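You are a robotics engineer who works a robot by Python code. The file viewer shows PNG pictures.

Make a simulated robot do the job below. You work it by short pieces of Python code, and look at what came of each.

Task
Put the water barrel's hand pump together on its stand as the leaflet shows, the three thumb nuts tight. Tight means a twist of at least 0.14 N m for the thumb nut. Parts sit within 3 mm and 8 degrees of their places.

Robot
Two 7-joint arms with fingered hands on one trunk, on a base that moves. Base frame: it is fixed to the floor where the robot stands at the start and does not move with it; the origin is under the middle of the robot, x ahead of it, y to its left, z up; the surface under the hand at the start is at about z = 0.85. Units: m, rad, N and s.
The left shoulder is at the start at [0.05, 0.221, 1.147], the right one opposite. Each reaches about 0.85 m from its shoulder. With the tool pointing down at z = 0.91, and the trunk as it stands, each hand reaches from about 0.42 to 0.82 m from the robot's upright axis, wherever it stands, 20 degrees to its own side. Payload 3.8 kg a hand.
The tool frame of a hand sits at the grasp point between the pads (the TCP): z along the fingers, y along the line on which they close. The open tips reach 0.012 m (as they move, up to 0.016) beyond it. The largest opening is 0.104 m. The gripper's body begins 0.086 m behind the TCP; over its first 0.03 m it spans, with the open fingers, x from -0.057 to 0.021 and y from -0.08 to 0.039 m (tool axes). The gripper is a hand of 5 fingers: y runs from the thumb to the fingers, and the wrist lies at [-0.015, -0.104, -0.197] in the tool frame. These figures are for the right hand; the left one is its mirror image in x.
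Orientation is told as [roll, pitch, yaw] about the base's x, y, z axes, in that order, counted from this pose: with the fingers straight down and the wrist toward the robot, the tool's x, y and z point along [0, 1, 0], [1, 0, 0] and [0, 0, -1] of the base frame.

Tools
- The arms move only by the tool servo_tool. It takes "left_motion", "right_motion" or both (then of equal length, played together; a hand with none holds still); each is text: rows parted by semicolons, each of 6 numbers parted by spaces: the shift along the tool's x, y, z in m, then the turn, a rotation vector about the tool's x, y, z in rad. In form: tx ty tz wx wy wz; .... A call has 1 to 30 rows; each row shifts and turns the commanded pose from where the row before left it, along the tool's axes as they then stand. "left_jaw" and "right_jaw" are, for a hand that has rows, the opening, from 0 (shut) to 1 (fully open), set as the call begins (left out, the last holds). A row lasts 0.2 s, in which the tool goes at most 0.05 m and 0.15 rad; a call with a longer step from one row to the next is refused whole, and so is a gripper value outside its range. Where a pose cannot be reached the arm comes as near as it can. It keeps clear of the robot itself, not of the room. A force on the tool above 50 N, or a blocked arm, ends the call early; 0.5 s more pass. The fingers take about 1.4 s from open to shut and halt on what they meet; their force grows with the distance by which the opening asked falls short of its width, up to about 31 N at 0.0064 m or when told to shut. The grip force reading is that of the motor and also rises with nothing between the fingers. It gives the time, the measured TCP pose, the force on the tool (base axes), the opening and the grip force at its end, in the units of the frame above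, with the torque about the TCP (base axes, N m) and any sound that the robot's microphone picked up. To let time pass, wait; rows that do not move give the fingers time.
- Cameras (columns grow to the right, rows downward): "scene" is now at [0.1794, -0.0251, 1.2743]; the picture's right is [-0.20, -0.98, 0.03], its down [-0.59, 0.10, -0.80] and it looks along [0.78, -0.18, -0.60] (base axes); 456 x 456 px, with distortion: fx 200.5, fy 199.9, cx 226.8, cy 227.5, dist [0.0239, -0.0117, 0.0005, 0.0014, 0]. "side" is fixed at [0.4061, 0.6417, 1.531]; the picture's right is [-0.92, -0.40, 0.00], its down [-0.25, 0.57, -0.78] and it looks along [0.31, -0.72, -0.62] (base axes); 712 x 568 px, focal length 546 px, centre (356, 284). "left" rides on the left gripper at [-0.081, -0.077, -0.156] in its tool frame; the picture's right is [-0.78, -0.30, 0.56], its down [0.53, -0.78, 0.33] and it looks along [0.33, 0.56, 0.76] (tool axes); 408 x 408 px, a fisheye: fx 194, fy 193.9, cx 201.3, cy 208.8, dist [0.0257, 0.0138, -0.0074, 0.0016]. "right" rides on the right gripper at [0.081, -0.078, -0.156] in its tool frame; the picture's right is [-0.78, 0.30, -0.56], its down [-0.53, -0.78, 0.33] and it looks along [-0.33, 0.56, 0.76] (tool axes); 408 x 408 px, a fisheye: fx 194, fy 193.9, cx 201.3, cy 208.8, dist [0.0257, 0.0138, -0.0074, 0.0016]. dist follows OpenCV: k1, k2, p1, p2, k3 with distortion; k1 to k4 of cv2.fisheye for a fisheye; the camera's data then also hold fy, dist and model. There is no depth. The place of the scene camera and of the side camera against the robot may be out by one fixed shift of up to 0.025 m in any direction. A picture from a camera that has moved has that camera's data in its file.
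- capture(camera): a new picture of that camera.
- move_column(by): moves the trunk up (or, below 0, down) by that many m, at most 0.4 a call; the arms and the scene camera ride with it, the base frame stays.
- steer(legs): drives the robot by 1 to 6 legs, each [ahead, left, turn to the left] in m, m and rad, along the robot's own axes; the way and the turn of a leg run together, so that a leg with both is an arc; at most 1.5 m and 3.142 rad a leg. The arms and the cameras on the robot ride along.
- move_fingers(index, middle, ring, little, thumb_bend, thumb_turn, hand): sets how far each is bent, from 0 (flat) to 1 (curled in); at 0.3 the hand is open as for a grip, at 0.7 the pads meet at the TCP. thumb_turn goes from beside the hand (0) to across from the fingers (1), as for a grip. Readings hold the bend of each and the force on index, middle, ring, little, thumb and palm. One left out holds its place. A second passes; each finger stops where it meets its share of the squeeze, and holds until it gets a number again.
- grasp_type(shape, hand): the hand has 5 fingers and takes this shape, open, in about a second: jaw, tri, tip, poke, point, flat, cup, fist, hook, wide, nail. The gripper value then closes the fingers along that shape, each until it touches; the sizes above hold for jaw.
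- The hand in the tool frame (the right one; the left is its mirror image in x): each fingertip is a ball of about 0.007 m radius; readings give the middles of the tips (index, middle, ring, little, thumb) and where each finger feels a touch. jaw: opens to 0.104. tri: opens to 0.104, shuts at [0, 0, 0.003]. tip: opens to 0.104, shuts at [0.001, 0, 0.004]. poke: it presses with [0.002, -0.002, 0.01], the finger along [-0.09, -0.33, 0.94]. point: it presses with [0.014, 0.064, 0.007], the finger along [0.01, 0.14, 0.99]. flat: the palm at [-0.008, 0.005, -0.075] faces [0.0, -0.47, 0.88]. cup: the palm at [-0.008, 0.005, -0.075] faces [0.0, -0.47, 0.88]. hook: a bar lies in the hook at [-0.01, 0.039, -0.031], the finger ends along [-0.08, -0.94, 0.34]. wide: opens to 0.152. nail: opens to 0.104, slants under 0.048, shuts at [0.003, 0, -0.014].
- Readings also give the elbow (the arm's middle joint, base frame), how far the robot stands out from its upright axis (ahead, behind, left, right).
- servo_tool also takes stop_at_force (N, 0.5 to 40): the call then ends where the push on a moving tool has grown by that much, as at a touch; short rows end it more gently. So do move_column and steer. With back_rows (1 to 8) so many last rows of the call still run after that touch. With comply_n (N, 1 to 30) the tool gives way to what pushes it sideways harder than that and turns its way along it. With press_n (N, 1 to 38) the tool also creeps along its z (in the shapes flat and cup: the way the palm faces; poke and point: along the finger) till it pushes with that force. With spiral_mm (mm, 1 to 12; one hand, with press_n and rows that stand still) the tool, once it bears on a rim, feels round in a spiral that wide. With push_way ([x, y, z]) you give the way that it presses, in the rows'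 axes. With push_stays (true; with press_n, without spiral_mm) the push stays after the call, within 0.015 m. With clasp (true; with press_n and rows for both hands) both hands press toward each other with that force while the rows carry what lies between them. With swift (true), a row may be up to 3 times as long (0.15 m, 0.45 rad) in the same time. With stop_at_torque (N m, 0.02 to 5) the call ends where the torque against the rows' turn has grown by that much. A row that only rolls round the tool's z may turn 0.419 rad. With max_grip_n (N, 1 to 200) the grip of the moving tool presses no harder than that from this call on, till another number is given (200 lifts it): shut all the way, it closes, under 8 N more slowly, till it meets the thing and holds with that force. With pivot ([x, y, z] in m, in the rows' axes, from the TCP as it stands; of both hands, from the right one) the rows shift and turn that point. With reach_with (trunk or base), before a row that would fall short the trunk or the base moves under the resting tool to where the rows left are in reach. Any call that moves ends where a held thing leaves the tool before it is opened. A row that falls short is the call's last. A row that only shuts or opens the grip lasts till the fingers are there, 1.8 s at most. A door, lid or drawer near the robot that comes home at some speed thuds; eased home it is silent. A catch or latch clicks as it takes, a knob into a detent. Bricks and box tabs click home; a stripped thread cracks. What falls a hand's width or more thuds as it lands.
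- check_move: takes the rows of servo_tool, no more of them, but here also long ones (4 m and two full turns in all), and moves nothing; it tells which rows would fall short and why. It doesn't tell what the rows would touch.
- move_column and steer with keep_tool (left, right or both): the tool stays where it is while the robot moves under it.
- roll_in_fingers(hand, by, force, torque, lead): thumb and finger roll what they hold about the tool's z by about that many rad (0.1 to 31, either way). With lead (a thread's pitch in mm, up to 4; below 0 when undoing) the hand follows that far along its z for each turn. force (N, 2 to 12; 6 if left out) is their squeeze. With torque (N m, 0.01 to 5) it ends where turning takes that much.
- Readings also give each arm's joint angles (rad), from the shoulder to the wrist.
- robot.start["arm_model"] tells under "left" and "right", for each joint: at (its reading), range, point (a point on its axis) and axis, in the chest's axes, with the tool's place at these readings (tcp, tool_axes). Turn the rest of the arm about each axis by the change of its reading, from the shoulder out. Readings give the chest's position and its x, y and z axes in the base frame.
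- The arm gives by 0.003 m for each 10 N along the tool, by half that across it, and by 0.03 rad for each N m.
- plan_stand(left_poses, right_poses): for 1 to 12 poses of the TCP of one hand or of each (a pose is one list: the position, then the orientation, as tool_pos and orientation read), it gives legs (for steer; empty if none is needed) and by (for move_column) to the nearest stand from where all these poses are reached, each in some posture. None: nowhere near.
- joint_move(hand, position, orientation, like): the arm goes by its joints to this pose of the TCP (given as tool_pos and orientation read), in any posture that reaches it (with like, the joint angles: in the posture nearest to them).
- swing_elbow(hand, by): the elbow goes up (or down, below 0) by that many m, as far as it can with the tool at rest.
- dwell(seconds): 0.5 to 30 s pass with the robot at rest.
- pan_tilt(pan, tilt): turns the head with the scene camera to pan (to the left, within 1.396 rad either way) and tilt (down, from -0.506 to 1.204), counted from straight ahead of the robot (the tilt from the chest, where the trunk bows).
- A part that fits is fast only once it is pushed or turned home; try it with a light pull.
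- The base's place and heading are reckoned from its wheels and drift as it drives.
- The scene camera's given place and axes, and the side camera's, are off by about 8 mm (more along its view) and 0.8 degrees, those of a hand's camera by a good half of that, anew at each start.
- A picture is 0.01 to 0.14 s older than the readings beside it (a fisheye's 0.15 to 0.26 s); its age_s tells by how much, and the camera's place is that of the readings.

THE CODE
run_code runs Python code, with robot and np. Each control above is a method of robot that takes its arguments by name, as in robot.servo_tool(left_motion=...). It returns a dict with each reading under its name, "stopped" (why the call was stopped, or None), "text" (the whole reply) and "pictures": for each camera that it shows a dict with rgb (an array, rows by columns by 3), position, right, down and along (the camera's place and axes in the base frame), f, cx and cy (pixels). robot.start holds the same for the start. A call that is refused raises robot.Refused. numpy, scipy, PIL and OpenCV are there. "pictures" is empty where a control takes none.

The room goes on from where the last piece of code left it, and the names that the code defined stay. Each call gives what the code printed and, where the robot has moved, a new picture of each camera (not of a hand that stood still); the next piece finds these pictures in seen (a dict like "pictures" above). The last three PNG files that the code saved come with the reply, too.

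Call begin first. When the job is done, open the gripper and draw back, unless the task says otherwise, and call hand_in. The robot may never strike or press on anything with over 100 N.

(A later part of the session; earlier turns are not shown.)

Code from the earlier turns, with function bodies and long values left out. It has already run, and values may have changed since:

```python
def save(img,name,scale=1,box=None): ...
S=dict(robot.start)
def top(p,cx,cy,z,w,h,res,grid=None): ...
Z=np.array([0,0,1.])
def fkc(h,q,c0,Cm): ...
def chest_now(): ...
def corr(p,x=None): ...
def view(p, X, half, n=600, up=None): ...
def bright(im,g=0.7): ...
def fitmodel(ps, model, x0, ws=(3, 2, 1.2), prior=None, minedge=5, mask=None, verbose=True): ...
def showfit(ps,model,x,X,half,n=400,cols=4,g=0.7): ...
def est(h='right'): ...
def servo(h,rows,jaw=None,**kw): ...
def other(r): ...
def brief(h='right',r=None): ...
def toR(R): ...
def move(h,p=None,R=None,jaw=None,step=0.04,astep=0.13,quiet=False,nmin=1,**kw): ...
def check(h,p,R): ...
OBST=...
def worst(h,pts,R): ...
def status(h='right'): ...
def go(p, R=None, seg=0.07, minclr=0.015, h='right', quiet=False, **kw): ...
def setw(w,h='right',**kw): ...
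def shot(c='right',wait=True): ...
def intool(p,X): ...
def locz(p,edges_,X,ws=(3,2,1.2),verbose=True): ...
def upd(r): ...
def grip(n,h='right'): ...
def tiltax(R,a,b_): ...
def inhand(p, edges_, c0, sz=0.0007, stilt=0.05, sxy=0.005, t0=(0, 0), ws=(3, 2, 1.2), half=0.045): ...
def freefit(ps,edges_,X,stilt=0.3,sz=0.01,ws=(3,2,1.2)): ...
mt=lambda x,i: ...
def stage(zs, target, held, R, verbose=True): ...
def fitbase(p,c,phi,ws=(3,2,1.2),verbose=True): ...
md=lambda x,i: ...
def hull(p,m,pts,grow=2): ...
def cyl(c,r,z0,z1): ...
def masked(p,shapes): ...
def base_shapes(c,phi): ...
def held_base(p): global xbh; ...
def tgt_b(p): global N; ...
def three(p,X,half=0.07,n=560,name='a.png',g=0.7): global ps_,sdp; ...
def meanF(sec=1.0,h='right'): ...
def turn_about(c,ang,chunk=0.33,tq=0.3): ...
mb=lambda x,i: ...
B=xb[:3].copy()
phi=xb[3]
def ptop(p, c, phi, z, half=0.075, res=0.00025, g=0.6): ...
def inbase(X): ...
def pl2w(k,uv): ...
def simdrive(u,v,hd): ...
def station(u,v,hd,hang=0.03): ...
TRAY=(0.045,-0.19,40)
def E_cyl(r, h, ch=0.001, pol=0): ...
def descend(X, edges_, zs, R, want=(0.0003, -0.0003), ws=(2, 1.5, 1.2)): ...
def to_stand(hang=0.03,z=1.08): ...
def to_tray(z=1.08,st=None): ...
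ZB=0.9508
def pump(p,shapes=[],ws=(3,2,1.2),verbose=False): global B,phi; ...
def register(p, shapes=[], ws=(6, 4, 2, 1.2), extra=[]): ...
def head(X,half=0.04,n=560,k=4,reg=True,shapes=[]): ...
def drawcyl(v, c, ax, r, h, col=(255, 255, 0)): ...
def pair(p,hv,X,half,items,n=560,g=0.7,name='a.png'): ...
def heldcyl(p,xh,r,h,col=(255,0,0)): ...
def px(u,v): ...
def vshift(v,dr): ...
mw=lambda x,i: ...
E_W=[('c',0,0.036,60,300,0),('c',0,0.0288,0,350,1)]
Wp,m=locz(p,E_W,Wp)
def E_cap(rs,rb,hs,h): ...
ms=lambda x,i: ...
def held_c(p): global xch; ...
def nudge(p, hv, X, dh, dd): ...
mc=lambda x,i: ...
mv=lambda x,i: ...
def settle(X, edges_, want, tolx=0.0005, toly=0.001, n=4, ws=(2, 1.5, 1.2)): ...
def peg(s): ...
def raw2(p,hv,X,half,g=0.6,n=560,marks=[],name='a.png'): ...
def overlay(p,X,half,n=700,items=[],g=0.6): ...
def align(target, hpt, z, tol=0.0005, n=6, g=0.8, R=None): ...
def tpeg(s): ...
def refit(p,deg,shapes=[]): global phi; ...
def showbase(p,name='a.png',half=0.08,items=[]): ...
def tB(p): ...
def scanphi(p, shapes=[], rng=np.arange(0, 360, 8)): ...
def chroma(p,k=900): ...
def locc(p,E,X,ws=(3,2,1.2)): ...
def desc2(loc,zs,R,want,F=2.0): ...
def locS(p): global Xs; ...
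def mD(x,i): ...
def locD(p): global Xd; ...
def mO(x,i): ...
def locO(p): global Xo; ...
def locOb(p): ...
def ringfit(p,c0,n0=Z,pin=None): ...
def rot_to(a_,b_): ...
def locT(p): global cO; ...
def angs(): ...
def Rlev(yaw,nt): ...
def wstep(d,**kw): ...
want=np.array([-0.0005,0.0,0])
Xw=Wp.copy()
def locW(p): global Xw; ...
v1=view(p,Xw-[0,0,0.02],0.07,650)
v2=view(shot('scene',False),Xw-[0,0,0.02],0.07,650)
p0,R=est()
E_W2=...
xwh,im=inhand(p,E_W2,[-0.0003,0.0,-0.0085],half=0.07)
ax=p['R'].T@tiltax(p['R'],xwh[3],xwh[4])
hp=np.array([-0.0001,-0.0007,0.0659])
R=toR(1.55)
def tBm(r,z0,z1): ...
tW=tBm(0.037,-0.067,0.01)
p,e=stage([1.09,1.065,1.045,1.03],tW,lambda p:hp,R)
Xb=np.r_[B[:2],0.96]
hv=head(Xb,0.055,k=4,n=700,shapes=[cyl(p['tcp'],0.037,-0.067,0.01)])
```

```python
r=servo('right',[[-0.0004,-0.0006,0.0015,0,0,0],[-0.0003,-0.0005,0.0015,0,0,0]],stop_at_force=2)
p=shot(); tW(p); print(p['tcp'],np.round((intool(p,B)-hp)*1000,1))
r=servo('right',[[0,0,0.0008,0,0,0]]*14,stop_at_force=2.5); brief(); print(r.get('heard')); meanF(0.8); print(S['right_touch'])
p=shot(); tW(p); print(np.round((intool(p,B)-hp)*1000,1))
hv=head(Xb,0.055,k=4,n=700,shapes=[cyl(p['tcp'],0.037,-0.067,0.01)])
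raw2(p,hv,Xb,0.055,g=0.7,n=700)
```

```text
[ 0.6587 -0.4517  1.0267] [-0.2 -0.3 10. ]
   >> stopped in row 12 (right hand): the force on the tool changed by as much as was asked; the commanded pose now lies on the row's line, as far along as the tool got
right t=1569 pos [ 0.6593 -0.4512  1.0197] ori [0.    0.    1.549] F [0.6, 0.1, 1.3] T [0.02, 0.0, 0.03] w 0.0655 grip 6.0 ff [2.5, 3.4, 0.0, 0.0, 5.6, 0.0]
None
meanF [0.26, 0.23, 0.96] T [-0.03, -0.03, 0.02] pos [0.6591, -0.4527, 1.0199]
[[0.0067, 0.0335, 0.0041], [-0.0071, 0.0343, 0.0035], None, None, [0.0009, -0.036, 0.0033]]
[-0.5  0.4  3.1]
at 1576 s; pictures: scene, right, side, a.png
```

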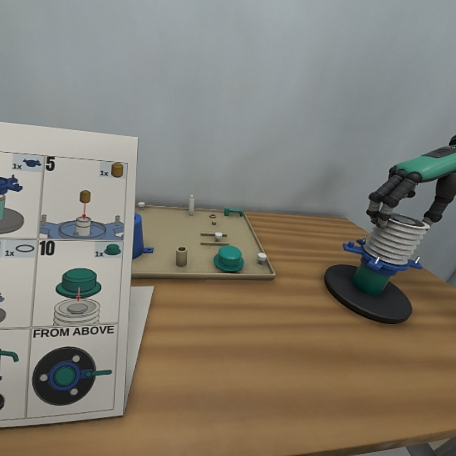

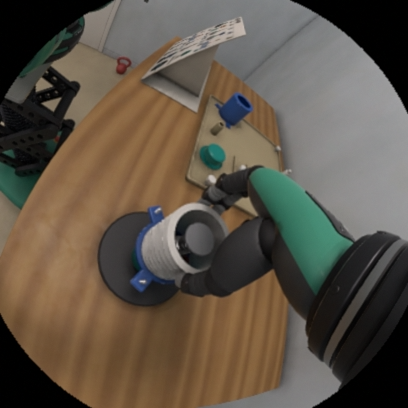

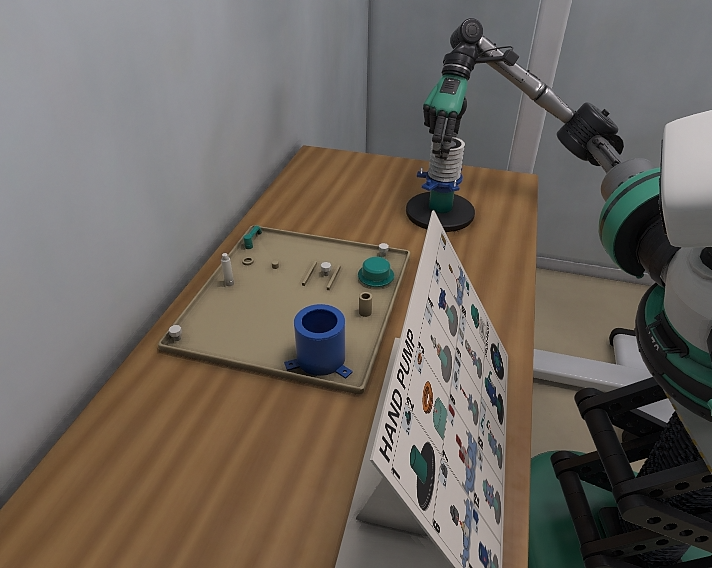

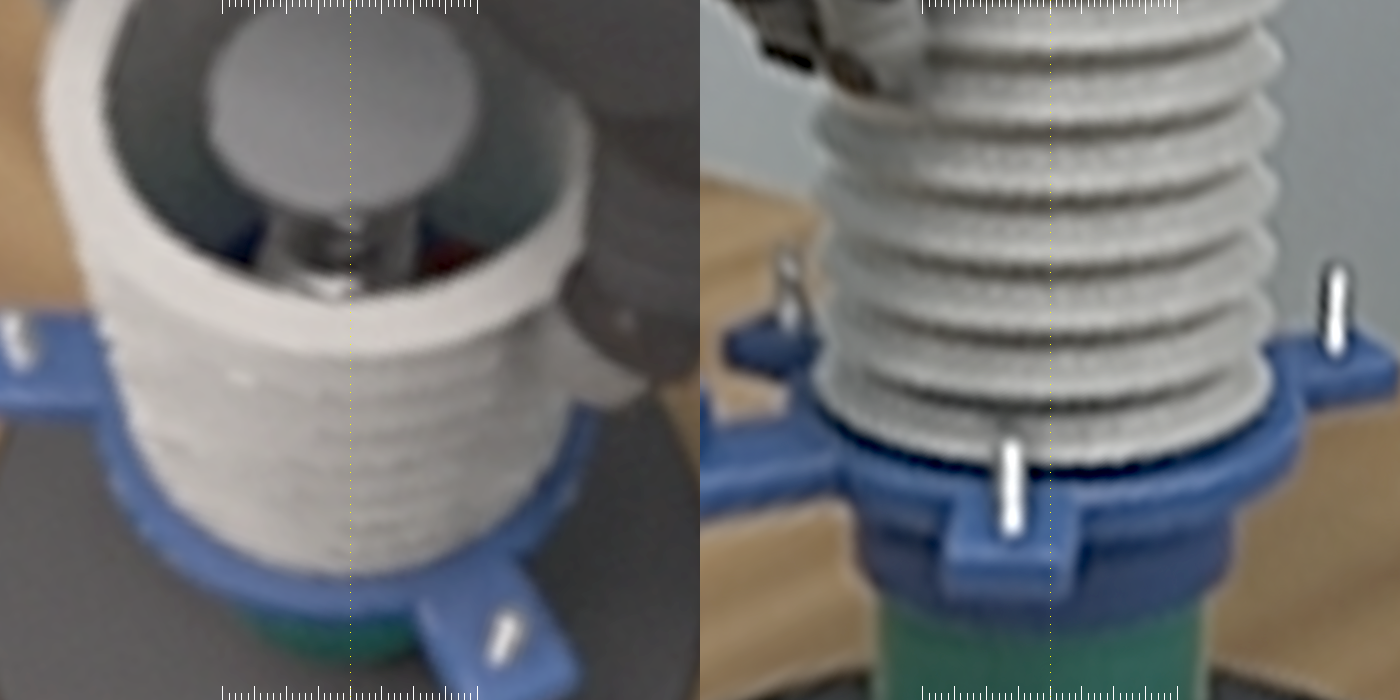

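```python
r=servo('right',[[0,0,-0.0004,0,0,0]]); setw(0.086)
p0,R=est(); r=move('right',p0+[0,0,0.045],R,step=0.008,stop_at_force=2)
go(np.r_[B[:2]+[0.02,0.04],1.085],1.3)
p=shot(); SHW=lambda:[cyl(np.r_[B[:2],ZB],0.037,0.003,0.078)]; pump(p,SHW()); print(B,np.degrees(phi))
x,m=freefit([p],E_W2,np.r_[B[:2],1.0283],sz=0.003); print(x[:3]-B,x[3:])
Xb=np.r_[B[:2],0.99]
hv=head(Xb,0.06,k=4,n=700,shapes=SHW())
pair(p,hv,Xb,0.06,[(np.r_[B[:2],1.0283],Z,0.036,0.0745,(255,255,0)),(np.r_[B[:2],1.0276],Z,0.0153,0.001,(255,0,0))],n=700,g=0.8)
OBST['core']=(B[:2].copy(),0.037,1.03)
```

```text
right t=1580 pos [ 0.6592 -0.4523  1.0654] ori [-0.    -0.001  1.549] F [0.0, 0.0, 0.1] T [-0.01, 0.0, -0.01] w 0.0861 grip 0.2 ff [0.0, 0.0, 0.0, 0.0, 0.0, 0.0]
at [ 0.6788 -0.4131  1.0855] [0.003 0.007 1.302] clr ('pole', 6, 0.146) q [-0.045, 1.824, 0.941, 1.264, 2.194, -1.77, -0.784]
[ 0.659  -0.4528  0.9508] 71.54430224981706
fit [ 0.6596 -0.4528  1.0285  0.0018  0.0119] n 78 med 0.14
[ 0.0007 -0.      0.0777] [0.0018 0.0119]
at 1588 s; pictures: scene, right, side, a.png
```

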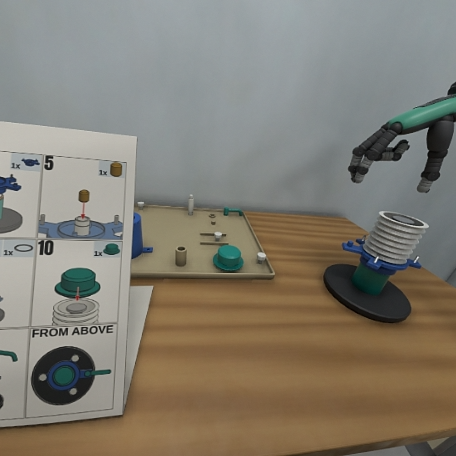

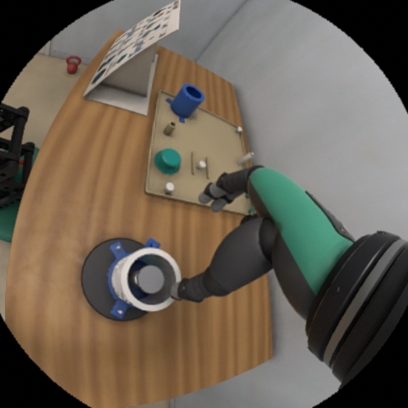

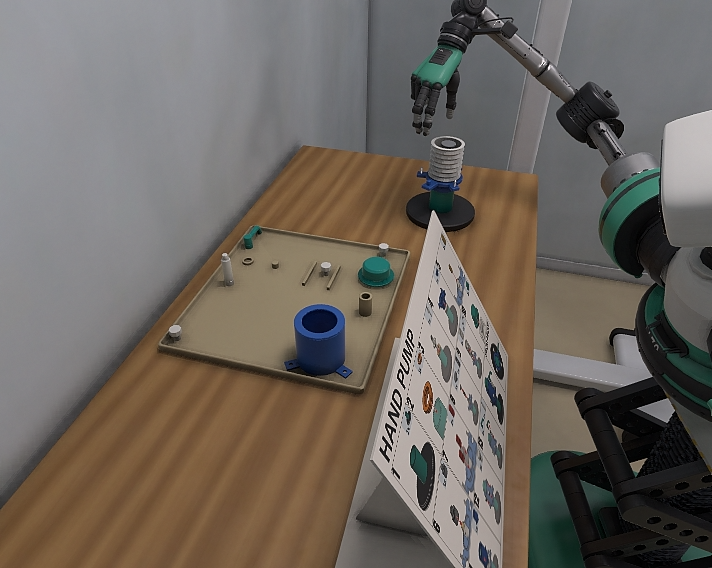

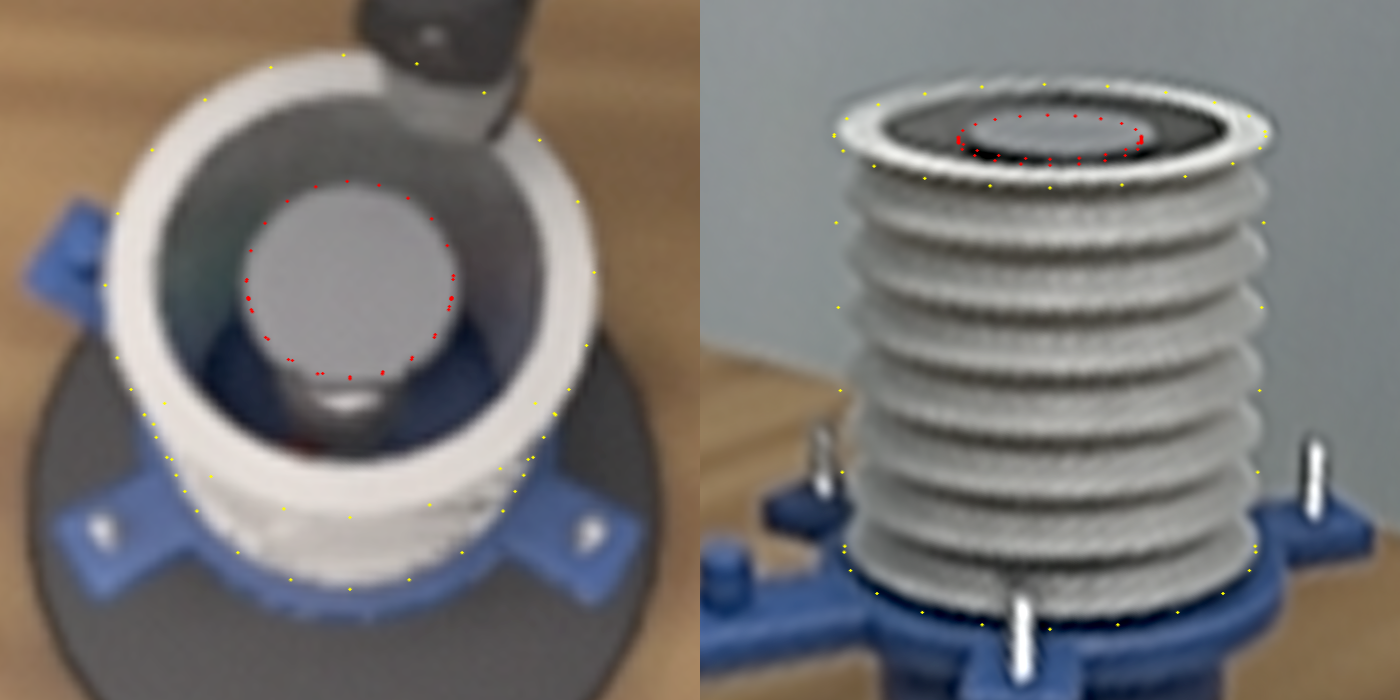

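```python
setw(0.068)
go([0.71,-0.28,1.07],1.0)
go([0.73,-0.15,0.98],1.0); pA=shot()
go([0.70,-0.155,0.94],0.9); pB=shot()
def mT(x,i): return [(np.r_[x[:2],0.857],Z,[('c',x[3]-0.001,x[2],100,260,0,14),('s',0.006,x[3]-0.003,x[2],1,0,3),('s',0.006,x[3]-0.003,x[2],-1,0,3),('c',x[5],x[4],-110,110,0,20)])]
x=fitmodel([chroma(pA,400),chroma(pB,400)],mT,np.array([0.70,-0.153,0.027,0.028,0.036,0.002]),ws=(5,3,2,1.2)); xT=x.copy()
save(showfit([pA,pB,shot('scene',False),shot('side',False)],mT,x,np.r_[x[:2],0.87],0.055,420),'a.png')
save(view(shot('scene',False),np.r_[x[:2],0.87],0.05,600)['rgb'],'b.png')
```

```text
at [ 0.7115 -0.2797  1.07  ] [0.007 0.002 0.997] clr ('core', 10, 0.141) q [-0.129, 1.988, 0.88, 1.48, 2.149, -1.363, -0.309]
at [ 0.7299 -0.1488  0.9791] [0.002 0.001 1.   ] clr ('core', 10, 0.112) q [-0.391, 2.201, 0.88, 1.569, 2.119, -0.99, -0.134]
at [ 0.6993 -0.1559  0.9396] [-0.002 -0.002  0.897] clr ('core', 10, 0.101) q [-0.295, 2.103, 0.759, 1.815, 1.929, -0.894, 0.127]
fit [ 0.7023 -0.1566  0.0356  0.0083  0.0358  0.0069] n 69 med 0.15
at 1597 s; pictures: scene, right, side, a.png, b.png
```

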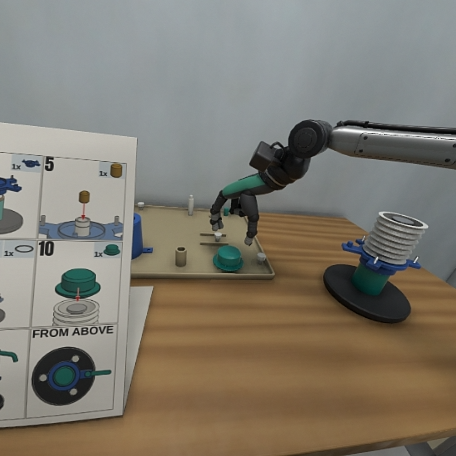

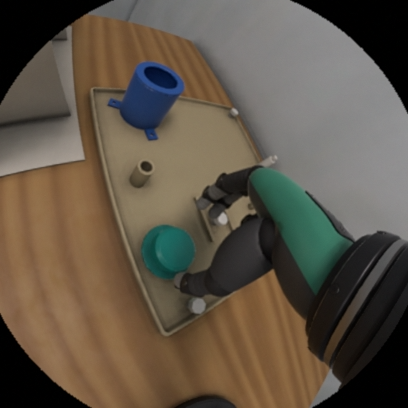

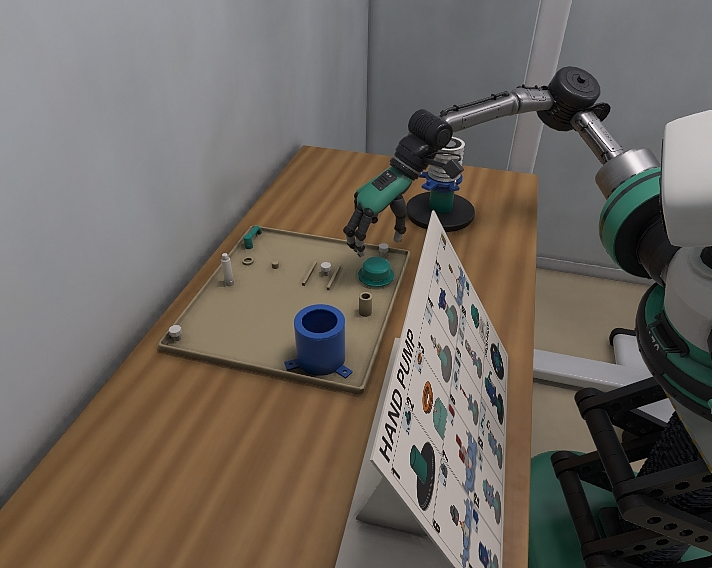

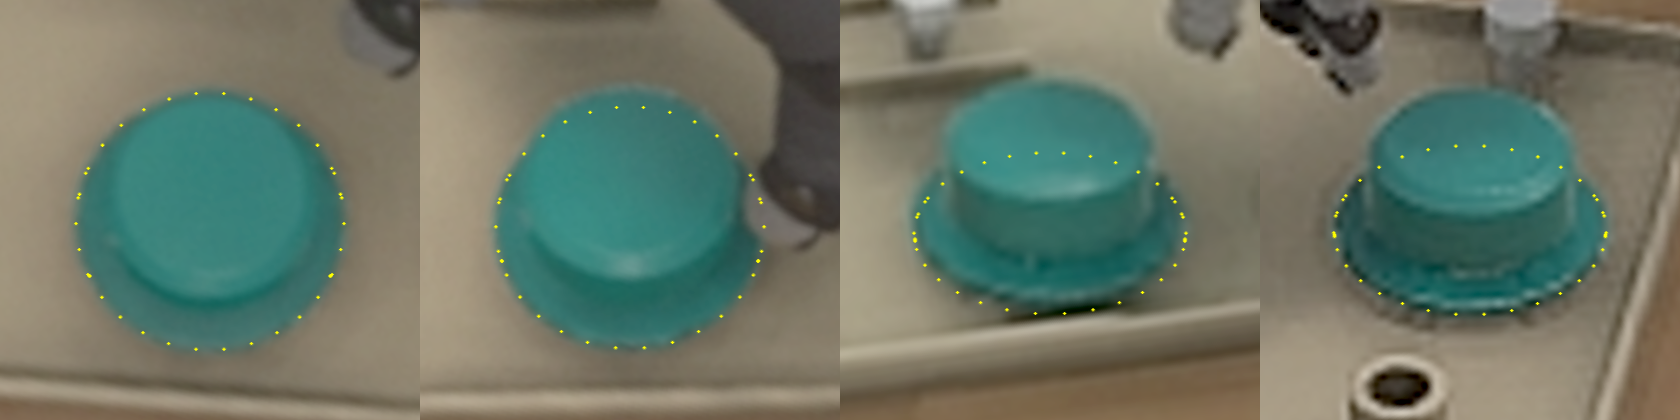

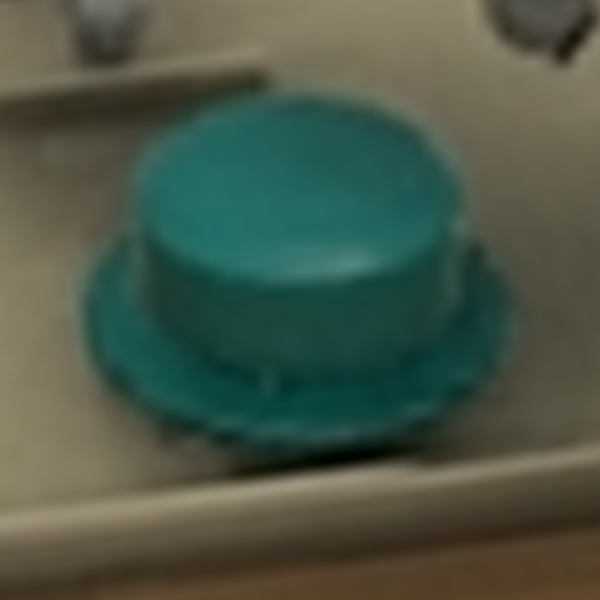

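```python
E_T=[('c',0,0.0357,-120,120,0,24)]
Xt=np.array([0.7023,-0.1566,0.864])
def locTb(p):
    global Xt
    Xt,m=locz(chroma(p,400),E_T,Xt,verbose=False); return Xt
R=toR(0.9); setw(0.064)
X,p=desc2(locTb,[0.915,0.897,0.882],R,[-0.0003,-0.0005]); print(Xt)
setw(0.057); grip(6)
p=shot(); print(intool(p,locTb(p))); three(p,Xt+[0,0,0.01],0.06,name='b.png')
p0,R=est(); r=move('right',p0+[0,0,0.03],R,step=0.006,stop_at_force=4)
go(p0+[0,-0.02,0.12],R); go([0.70,-0.28,1.075],1.3)
p=shot(); xth,im=inhand(chroma(p,400),E_T,[-0.0002,-0.0008,0.018],stilt=0.02,half=0.06); 
upd(robot.pan_tilt(pan=-0.2,tilt=0.1)); Xh=p['tcp']+p['R']@xth[:3]
save(np.hstack([im,view(shot('scene'),Xh,0.06,600)['rgb']]),'a.png')
```

```text
z 0.9400 off mm [-2.4  2.3]
  z 0.9155 off mm [ 0.  -0.8]
  z 0.8966 off mm [0.1 0.7]
  z 0.8819 off mm [ 0.8 -0.1]
[ 0.7011 -0.1568  0.864 ]
grip w 0.0471 [3.0, 2.8, 0.1, 0.1, 5.7, 0.0] F [-0.2, 0.3, 0.1] touch [[0.0068, 0.0264, 0.0041], [-0.0079, 0.0251, 0.0037], None, None, [0.0009, -0.0274, 0.0032]] tips [[0.0088, 0.0318, 0.0041], [-0.0092, 0.0293, 0.0049], [0.0002, -0.0316, 0.0029]]
[ 0.0005 -0.0002  0.0179]
right t=1608 pos [ 0.702  -0.1568  0.912 ] ori [ 0.001 -0.     0.899] F [0.9, -0.4, -0.3] T [-0.03, -0.02, 0.01] w 0.0471 grip 6.2 ff [2.9, 2.8, 0.0, 0.1, 5.7, 0.0]
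at [ 0.7021 -0.1761  1.0028] [ 0.001 -0.001  0.899] clr ('core', 10, 0.106) q [-0.218, 2.114, 0.813, 1.709, 2.037, -1.049, 0.037]
at [ 0.7009 -0.2809  1.0763] [ 0.002 -0.006  1.301] clr ('core', 10, 0.129) q [-0.206, 2.021, 0.941, 1.363, 2.316, -1.475, -0.639]
fit [-0.0002 -0.0001  0.018  -0.0268 -0.0032] n 15 med 0.09
at 1614 s; pictures: scene, right, side, b.png, a.png
```

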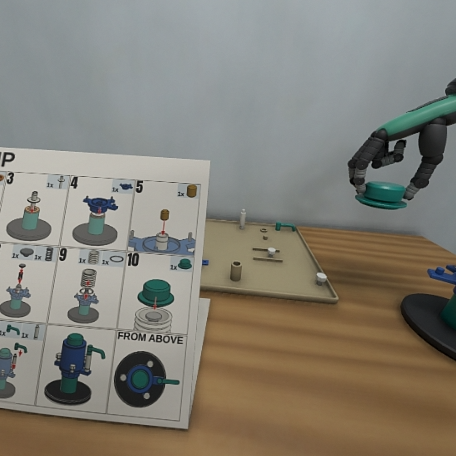

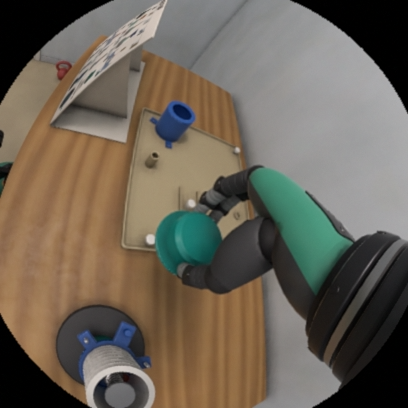

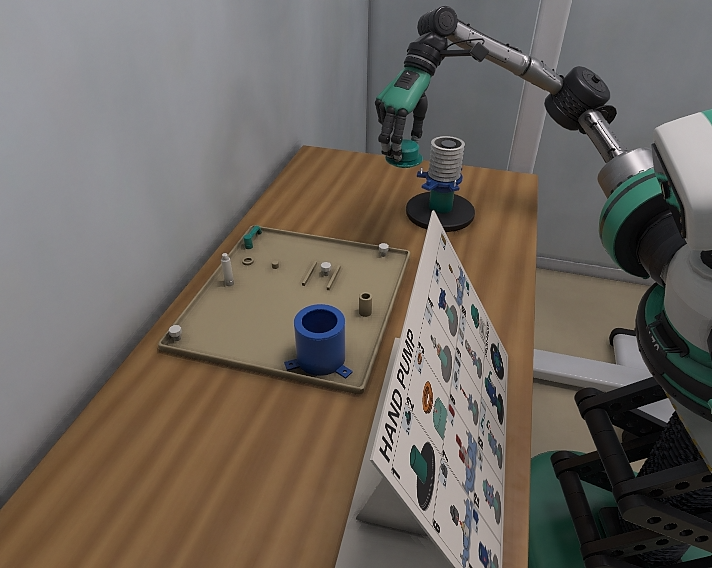

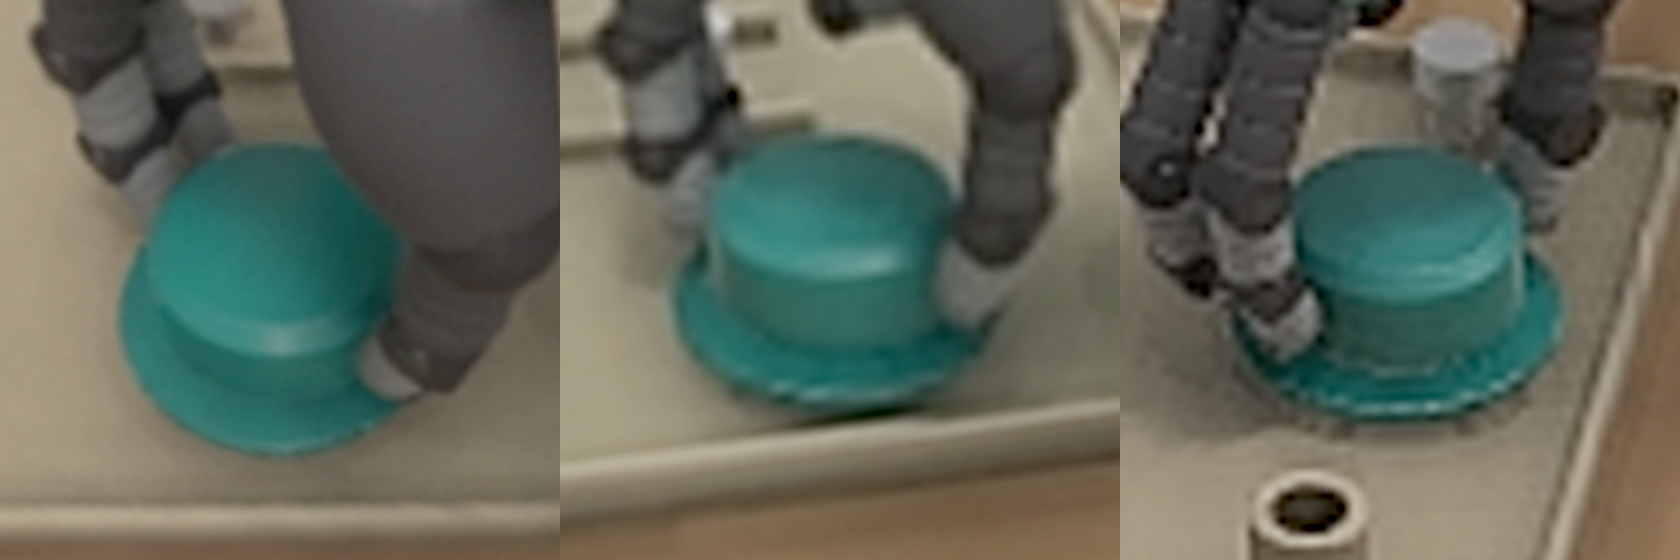

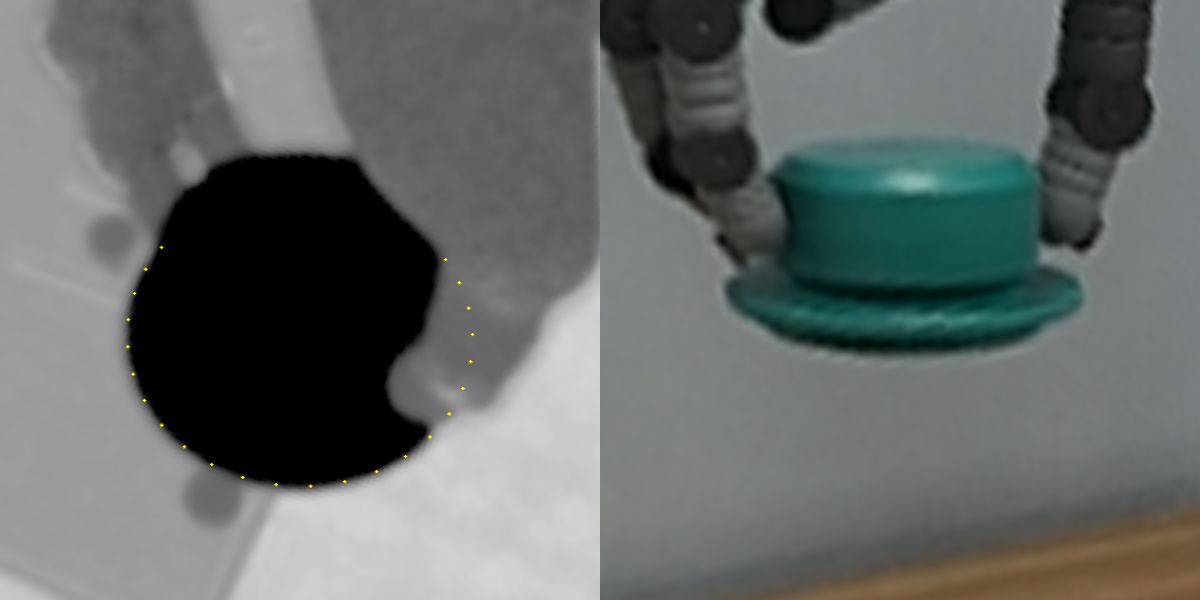

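```python
hp=np.array([0.0,-0.0003,0.025]); R=toR(1.55)
go(np.r_[(B-R@hp)[:2],1.085],R)
def tT(p):
    pump(p,SHW()+[cyl(p['tcp'],0.037,-0.025,0.005)]); return np.r_[B[:2],ZB]
p,e=stage([1.07,1.06],tT,lambda p:hp,R)
Xb=np.r_[B[:2],1.03]
hv=head(Xb,0.05,k=4,n=700,shapes=SHW())
raw2(p,hv,Xb,0.05,g=0.7,n=700)
```

```text
at [ 0.6571 -0.4563  1.0844] [ 0.004 -0.001  1.548] clr ('pole', 10, 0.139) q [-0.038, 1.808, 0.944, 1.15, 2.251, -1.965, -1.056]
  z 1.0837 err mm [4.1 3.2] tool [-4.1  3.3]
  z 1.0700 err mm [-1.1 -1.4] tool [ 1.  -1.4]
  z 1.0596 err mm [-0.1 -1.2] tool [ 0.  -1.2]
at 1627 s; pictures: scene, right, side, a.png
```

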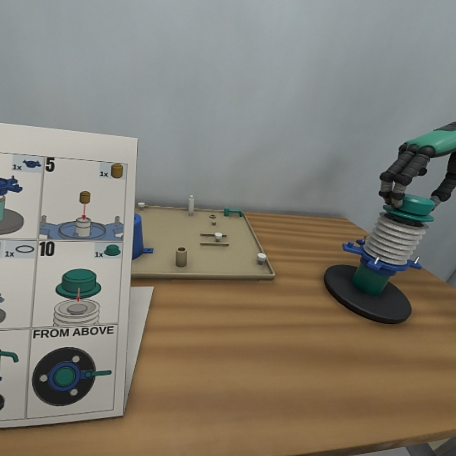

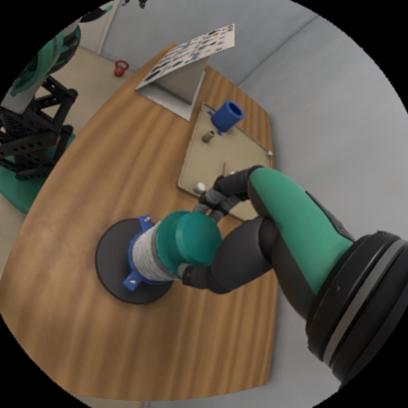

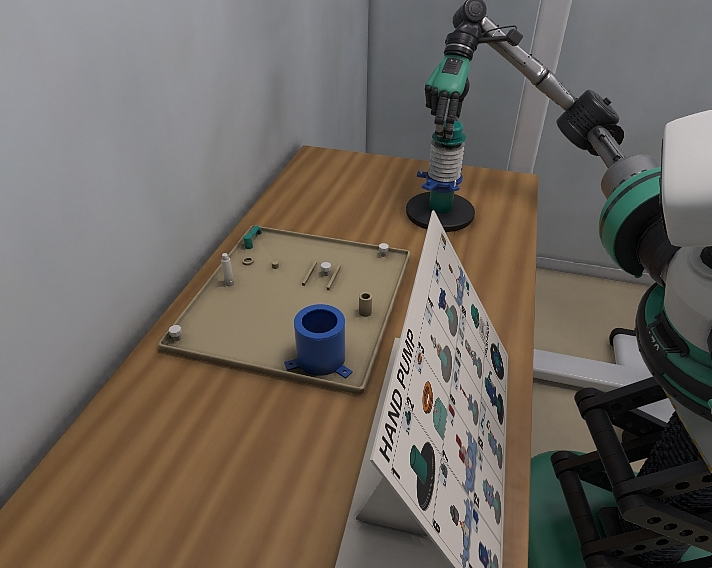

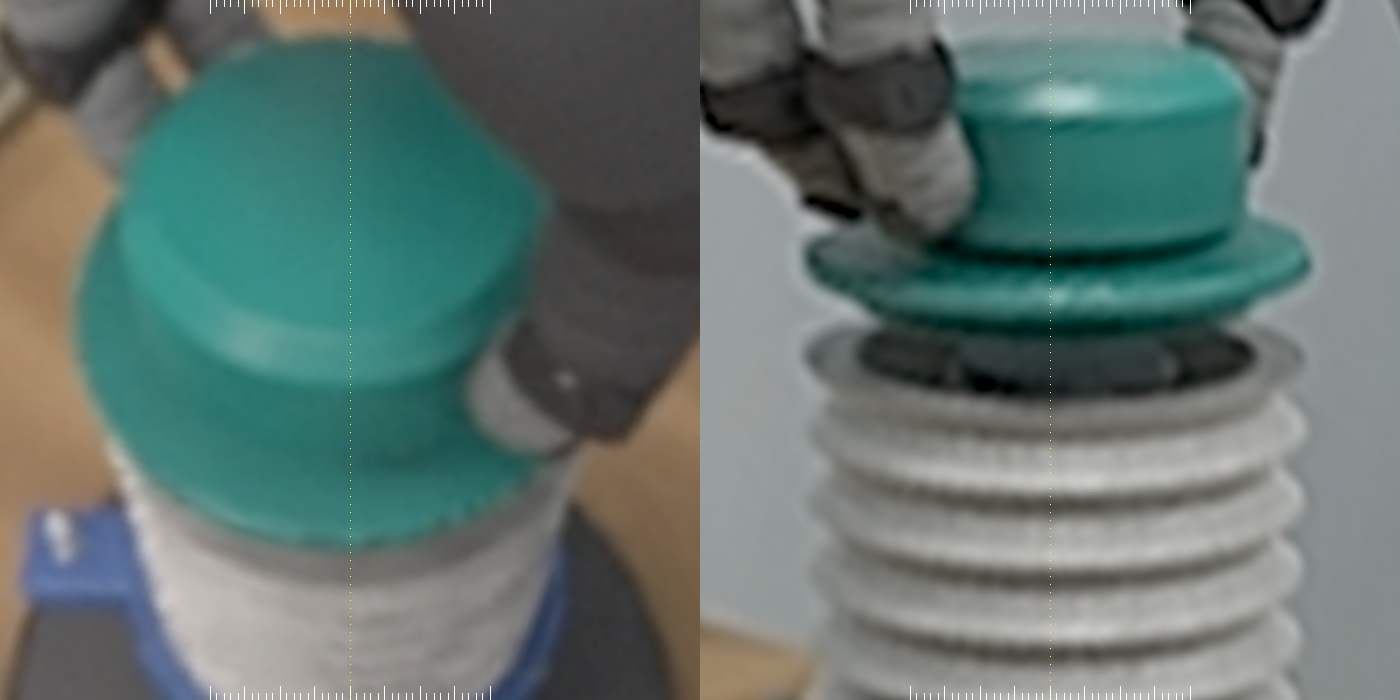

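```python
r=servo('right',[[-0.0004,-0.0003,0.0015,0,0,0],[-0.0003,-0.0002,0.0015,0,0,0]],stop_at_force=2)
r=servo('right',[[0,0,0.0008,0,0,0]]*16,stop_at_force=2.0); brief(); print(r.get('heard')); meanF(0.8)
p=shot(); tT(p); print(np.round((intool(p,B)-hp)*1000,1))
hv=head(Xb,0.05,k=4,n=700,shapes=SHW())
raw2(p,hv,Xb,0.05,g=0.7,n=700)
```

```text
>> stopped in row 16 (right hand): the force on the tool changed by as much as was asked; the commanded pose now lies on the row's line, as far along as the tool got
right t=1632 pos [ 0.6597 -0.4522  1.0473] ori [-0.004  0.     1.548] F [0.6, 0.1, 1.4] T [0.03, 0.04, 0.03] w 0.0471 grip 5.7 ff [2.7, 3.2, 0.0, 0.1, 5.9, 0.0]
None
meanF [-0.13, -0.07, 1.46] T [0.01, -0.01, 0.0] pos [0.6598, -0.4522, 1.0473]
[ 1.9  1.2 71.4]
at 1639 s; pictures: scene, right, side, a.png
```

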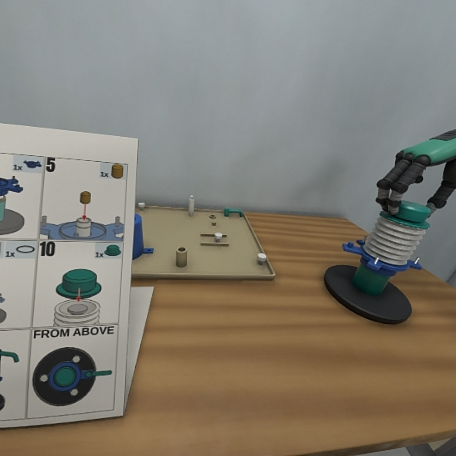

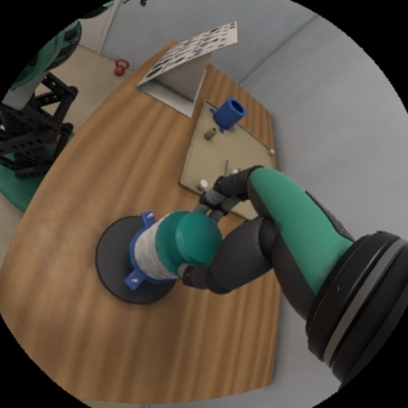

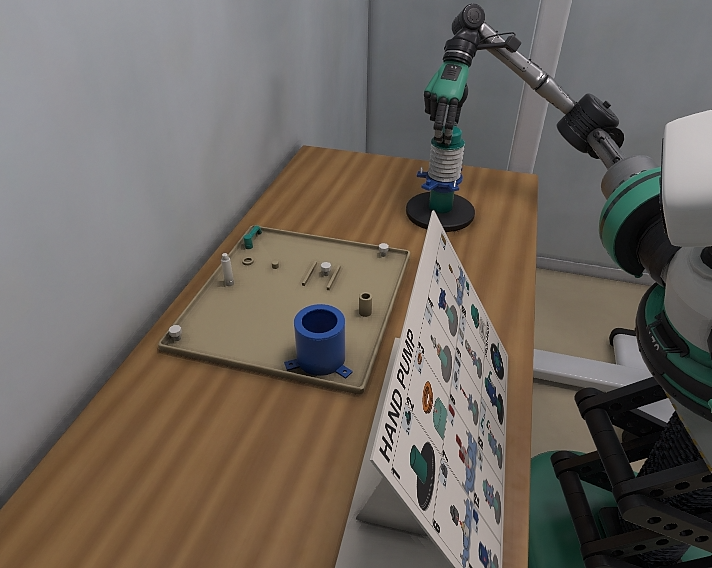

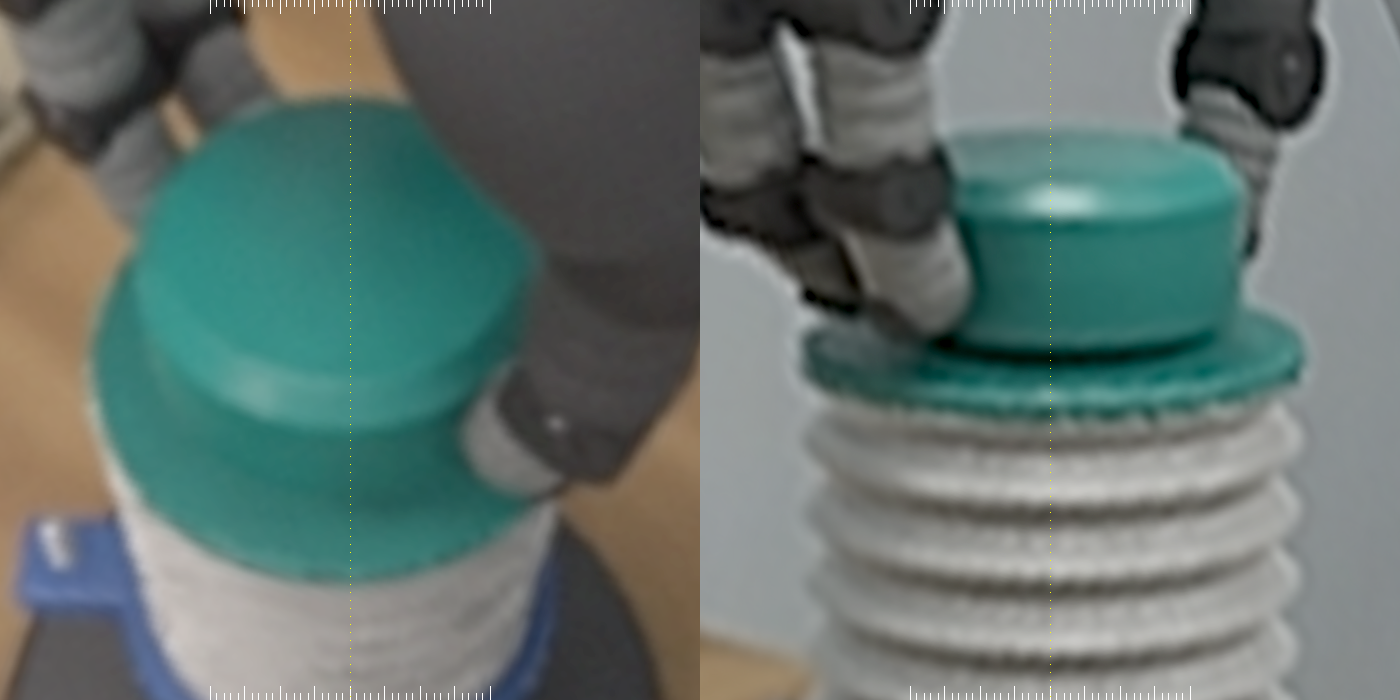

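```python
r=servo('right',[[0,0,-0.0004,0,0,0]]); setw(0.07)
p0,R=est(); r=move('right',p0+[0,0,0.045],R,step=0.008,stop_at_force=2)
go(np.r_[B[:2]+[0.03,0.06],1.11],1.2)
OBST['core']=(B[:2].copy(),0.04,1.056)
p=shot(); SHT=lambda:[cyl(np.r_[B[:2],ZB],0.037,0.003,0.082),cyl(np.r_[B[:2],ZB],0.027,0.08,0.104)]; pump(p,SHT()); print(B,np.degrees(phi))
Xb=np.r_[B[:2],1.0]
hv=head(Xb,0.065,k=4,n=700,shapes=SHT())
pair(p,hv,Xb,0.065,[(np.r_[B[:2],1.0315],Z,0.036,0.0775,(255,255,0)),(np.r_[B[:2],1.049],Z,0.026,0.017,(255,0,0))],n=700,g=0.8)
status()
```

```text
right t=1644 pos [ 0.6608 -0.452   1.0928] ori [-0.004 -0.001  1.549] F [0.1, -0.1, 0.2] T [-0.04, 0.01, 0.01] w 0.0707 grip 0.1 ff [0.0, 0.0, 0.0, 0.0, 0.0, 0.1]
at [ 0.6892 -0.3925  1.108 ] [0.004 0.006 1.207] clr ('pole', 6, 0.154) q [-0.03, 1.911, 0.902, 1.234, 2.215, -1.705, -0.688]
[ 0.6587 -0.4525  0.9508] 71.50212017301119
right q [-0.03, 1.909, 0.902, 1.234, 2.215, -1.705, -0.691] elbow uv [ 0.316 -0.611] z 1.118 clr ('core', 10, 0.142) chest z 1.0241
at 1651 s; pictures: scene, right, side, a.png
```

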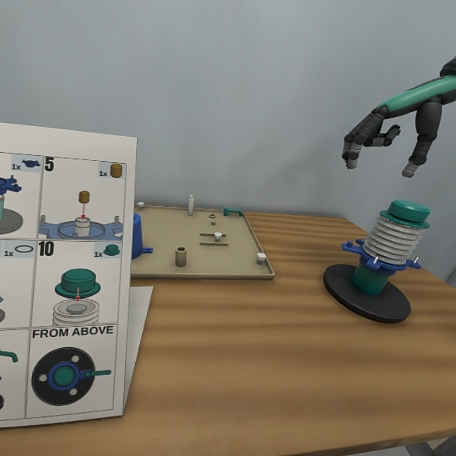

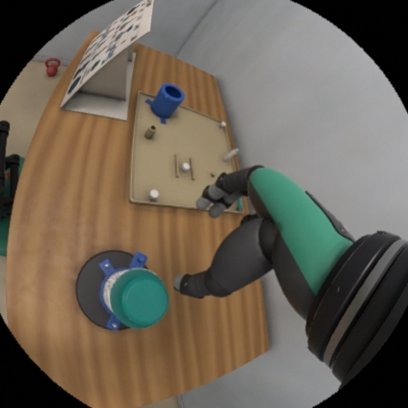

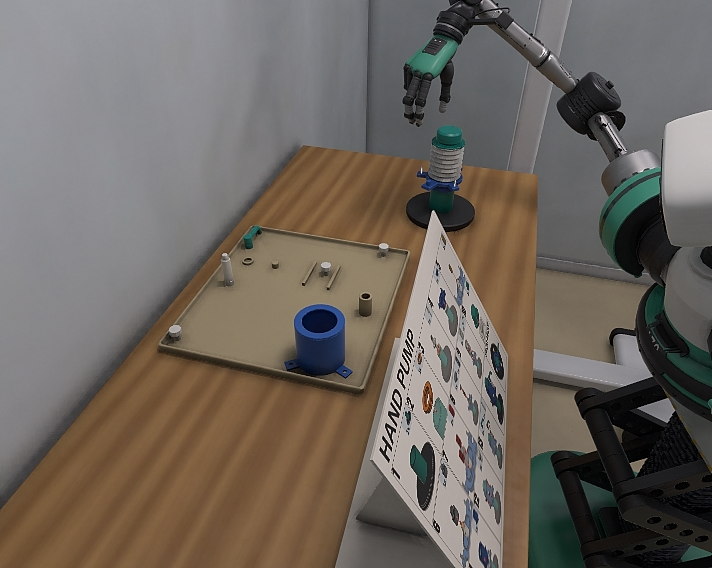

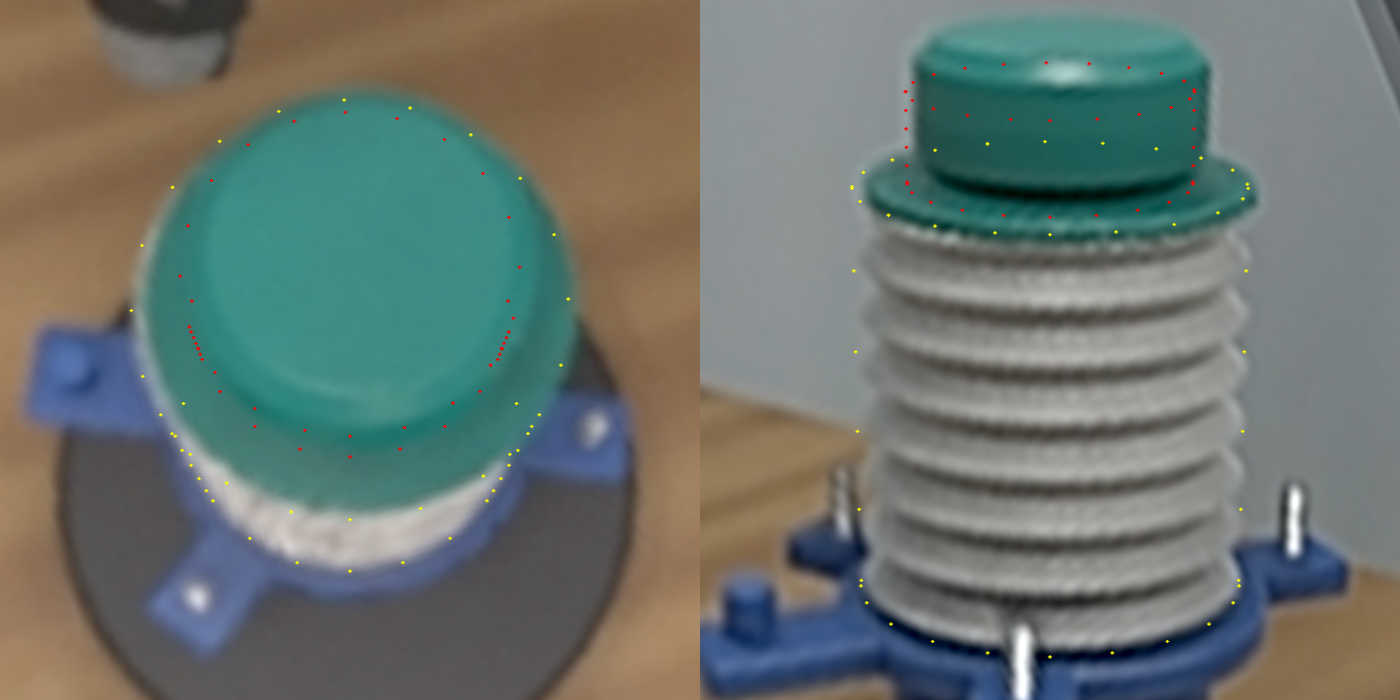

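```python
OBST['core']=(B[:2].copy(),0.04,1.06)
for yaw in(0.9,1.2,1.5): print(yaw,check('right',np.r_[B[:2],1.155],toR(yaw))[:150])
go([0.72,-0.30,1.11],0.6)
print(simdrive(*TRAY))
r=other(robot.swing_elbow(hand='right',by=0.04)); status(); print(simdrive(*TRAY))
```

```text
0.9 every row is in reach
1.2 every row is in reach
1.5 every row is in reach
at [ 0.7194 -0.2998  1.1092] [-0.003 -0.006  0.6  ] clr ('core', 10, 0.141) q [0.009, 2.042, 0.81, 1.487, 1.963, -1.381, 0.089]
(('core', 6, 0.071), array([ 0.7196, -0.0254,  1.1103]), np.float64(0.15601073883864303))
right q [0.209, 2.178, 0.469, 1.487, 2.169, -1.246, 0.012] elbow uv [ 0.294 -0.579] z 1.186 clr ('core', 16, 0.162) chest z 1.024
(('board', 20, 0.111), array([ 0.719 , -0.0257,  1.1103]), np.float64(0.15570046942928353))
at 1655 s; pictures: scene, right, side
```

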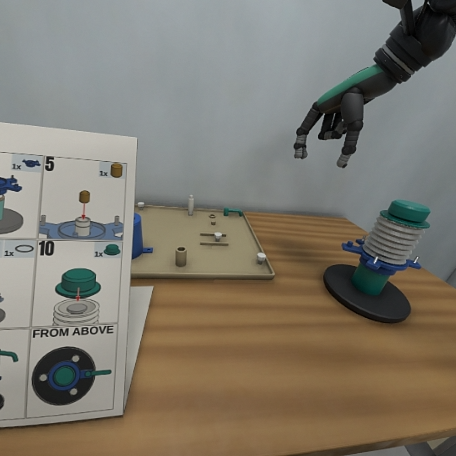

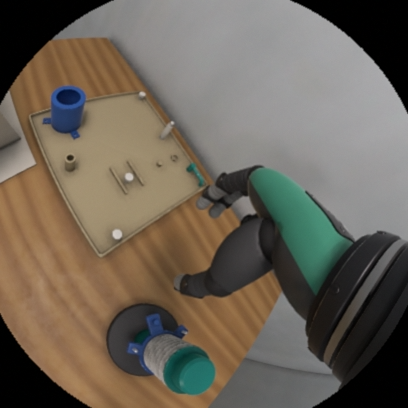

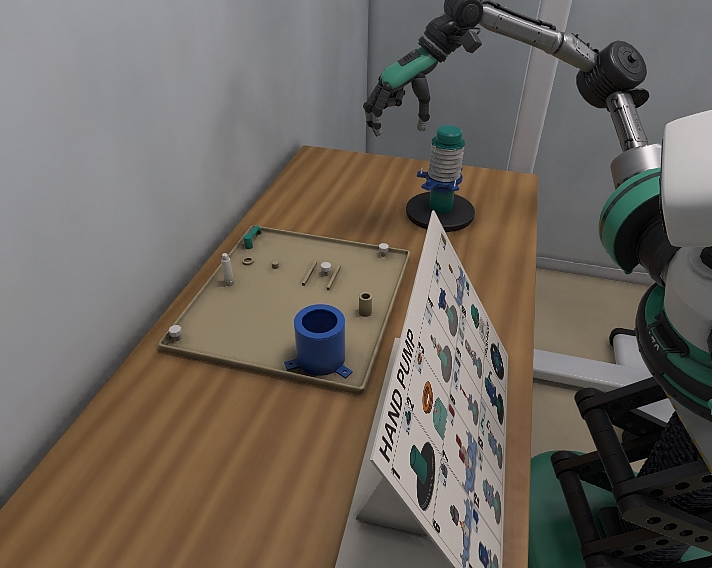

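```python
station(*TRAY)
go([0.77,0.0,1.06],1.5)
go([0.75,0.07,1.02],1.7)
pA=shot()
go([0.715,0.08,1.0],1.9)
pB=shot()
for yaw in(1.5,1.7,1.9,2.1,2.3): print(yaw,check('right',[0.702,0.08,0.935],toR(yaw))[:150])
save(top(corr(pA),0.702,0.08,0.86,0.16,0.16,0.00025,grid=0.02),'a.png')
save(top(corr(pB),0.702,0.08,0.86,0.16,0.16,0.00025,grid=0.02),'b.png')
```

```text
sim ('board', 20, 0.111) tcp ends [ 0.719  -0.0257  1.1103] nearest pump 0.156
base [ 0.04   -0.1925] 40.3305957041723 None [0.621, 0.377, 0.68, 0.525]
right q [0.208, 2.178, 0.471, 1.487, 2.168, -1.248, 0.012] elbow uv [ 0.443 -0.445] z 1.185 clr ('board', 20, 0.109) chest z 1.0237
at [0.7692 0.0006 1.0595] [ 0.    -0.004  1.5  ] clr ('core', 6, 0.098) q [-0.216, 2.192, 0.679, 1.126, 2.435, -1.314, -0.67]
at [0.7515 0.0699 1.0206] [0.002 0.002 1.695] clr ('board', 17, 0.088) q [-0.464, 2.297, 0.838, 1.042, 2.505, -1.292, -0.819]
at [0.7134 0.0809 0.9994] [-0.003  0.     1.899] clr ('board', 17, 0.06) q [-0.485, 2.269, 0.878, 1.164, 2.525, -1.3, -0.934]
1.5 every row is in reach
1.7 every row is in reach
1.9 every row is in reach
2.1 every row is in reach
2.3 every row is in reach
at 1663 s; pictures: scene, right, left, side, a.png, b.png
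```

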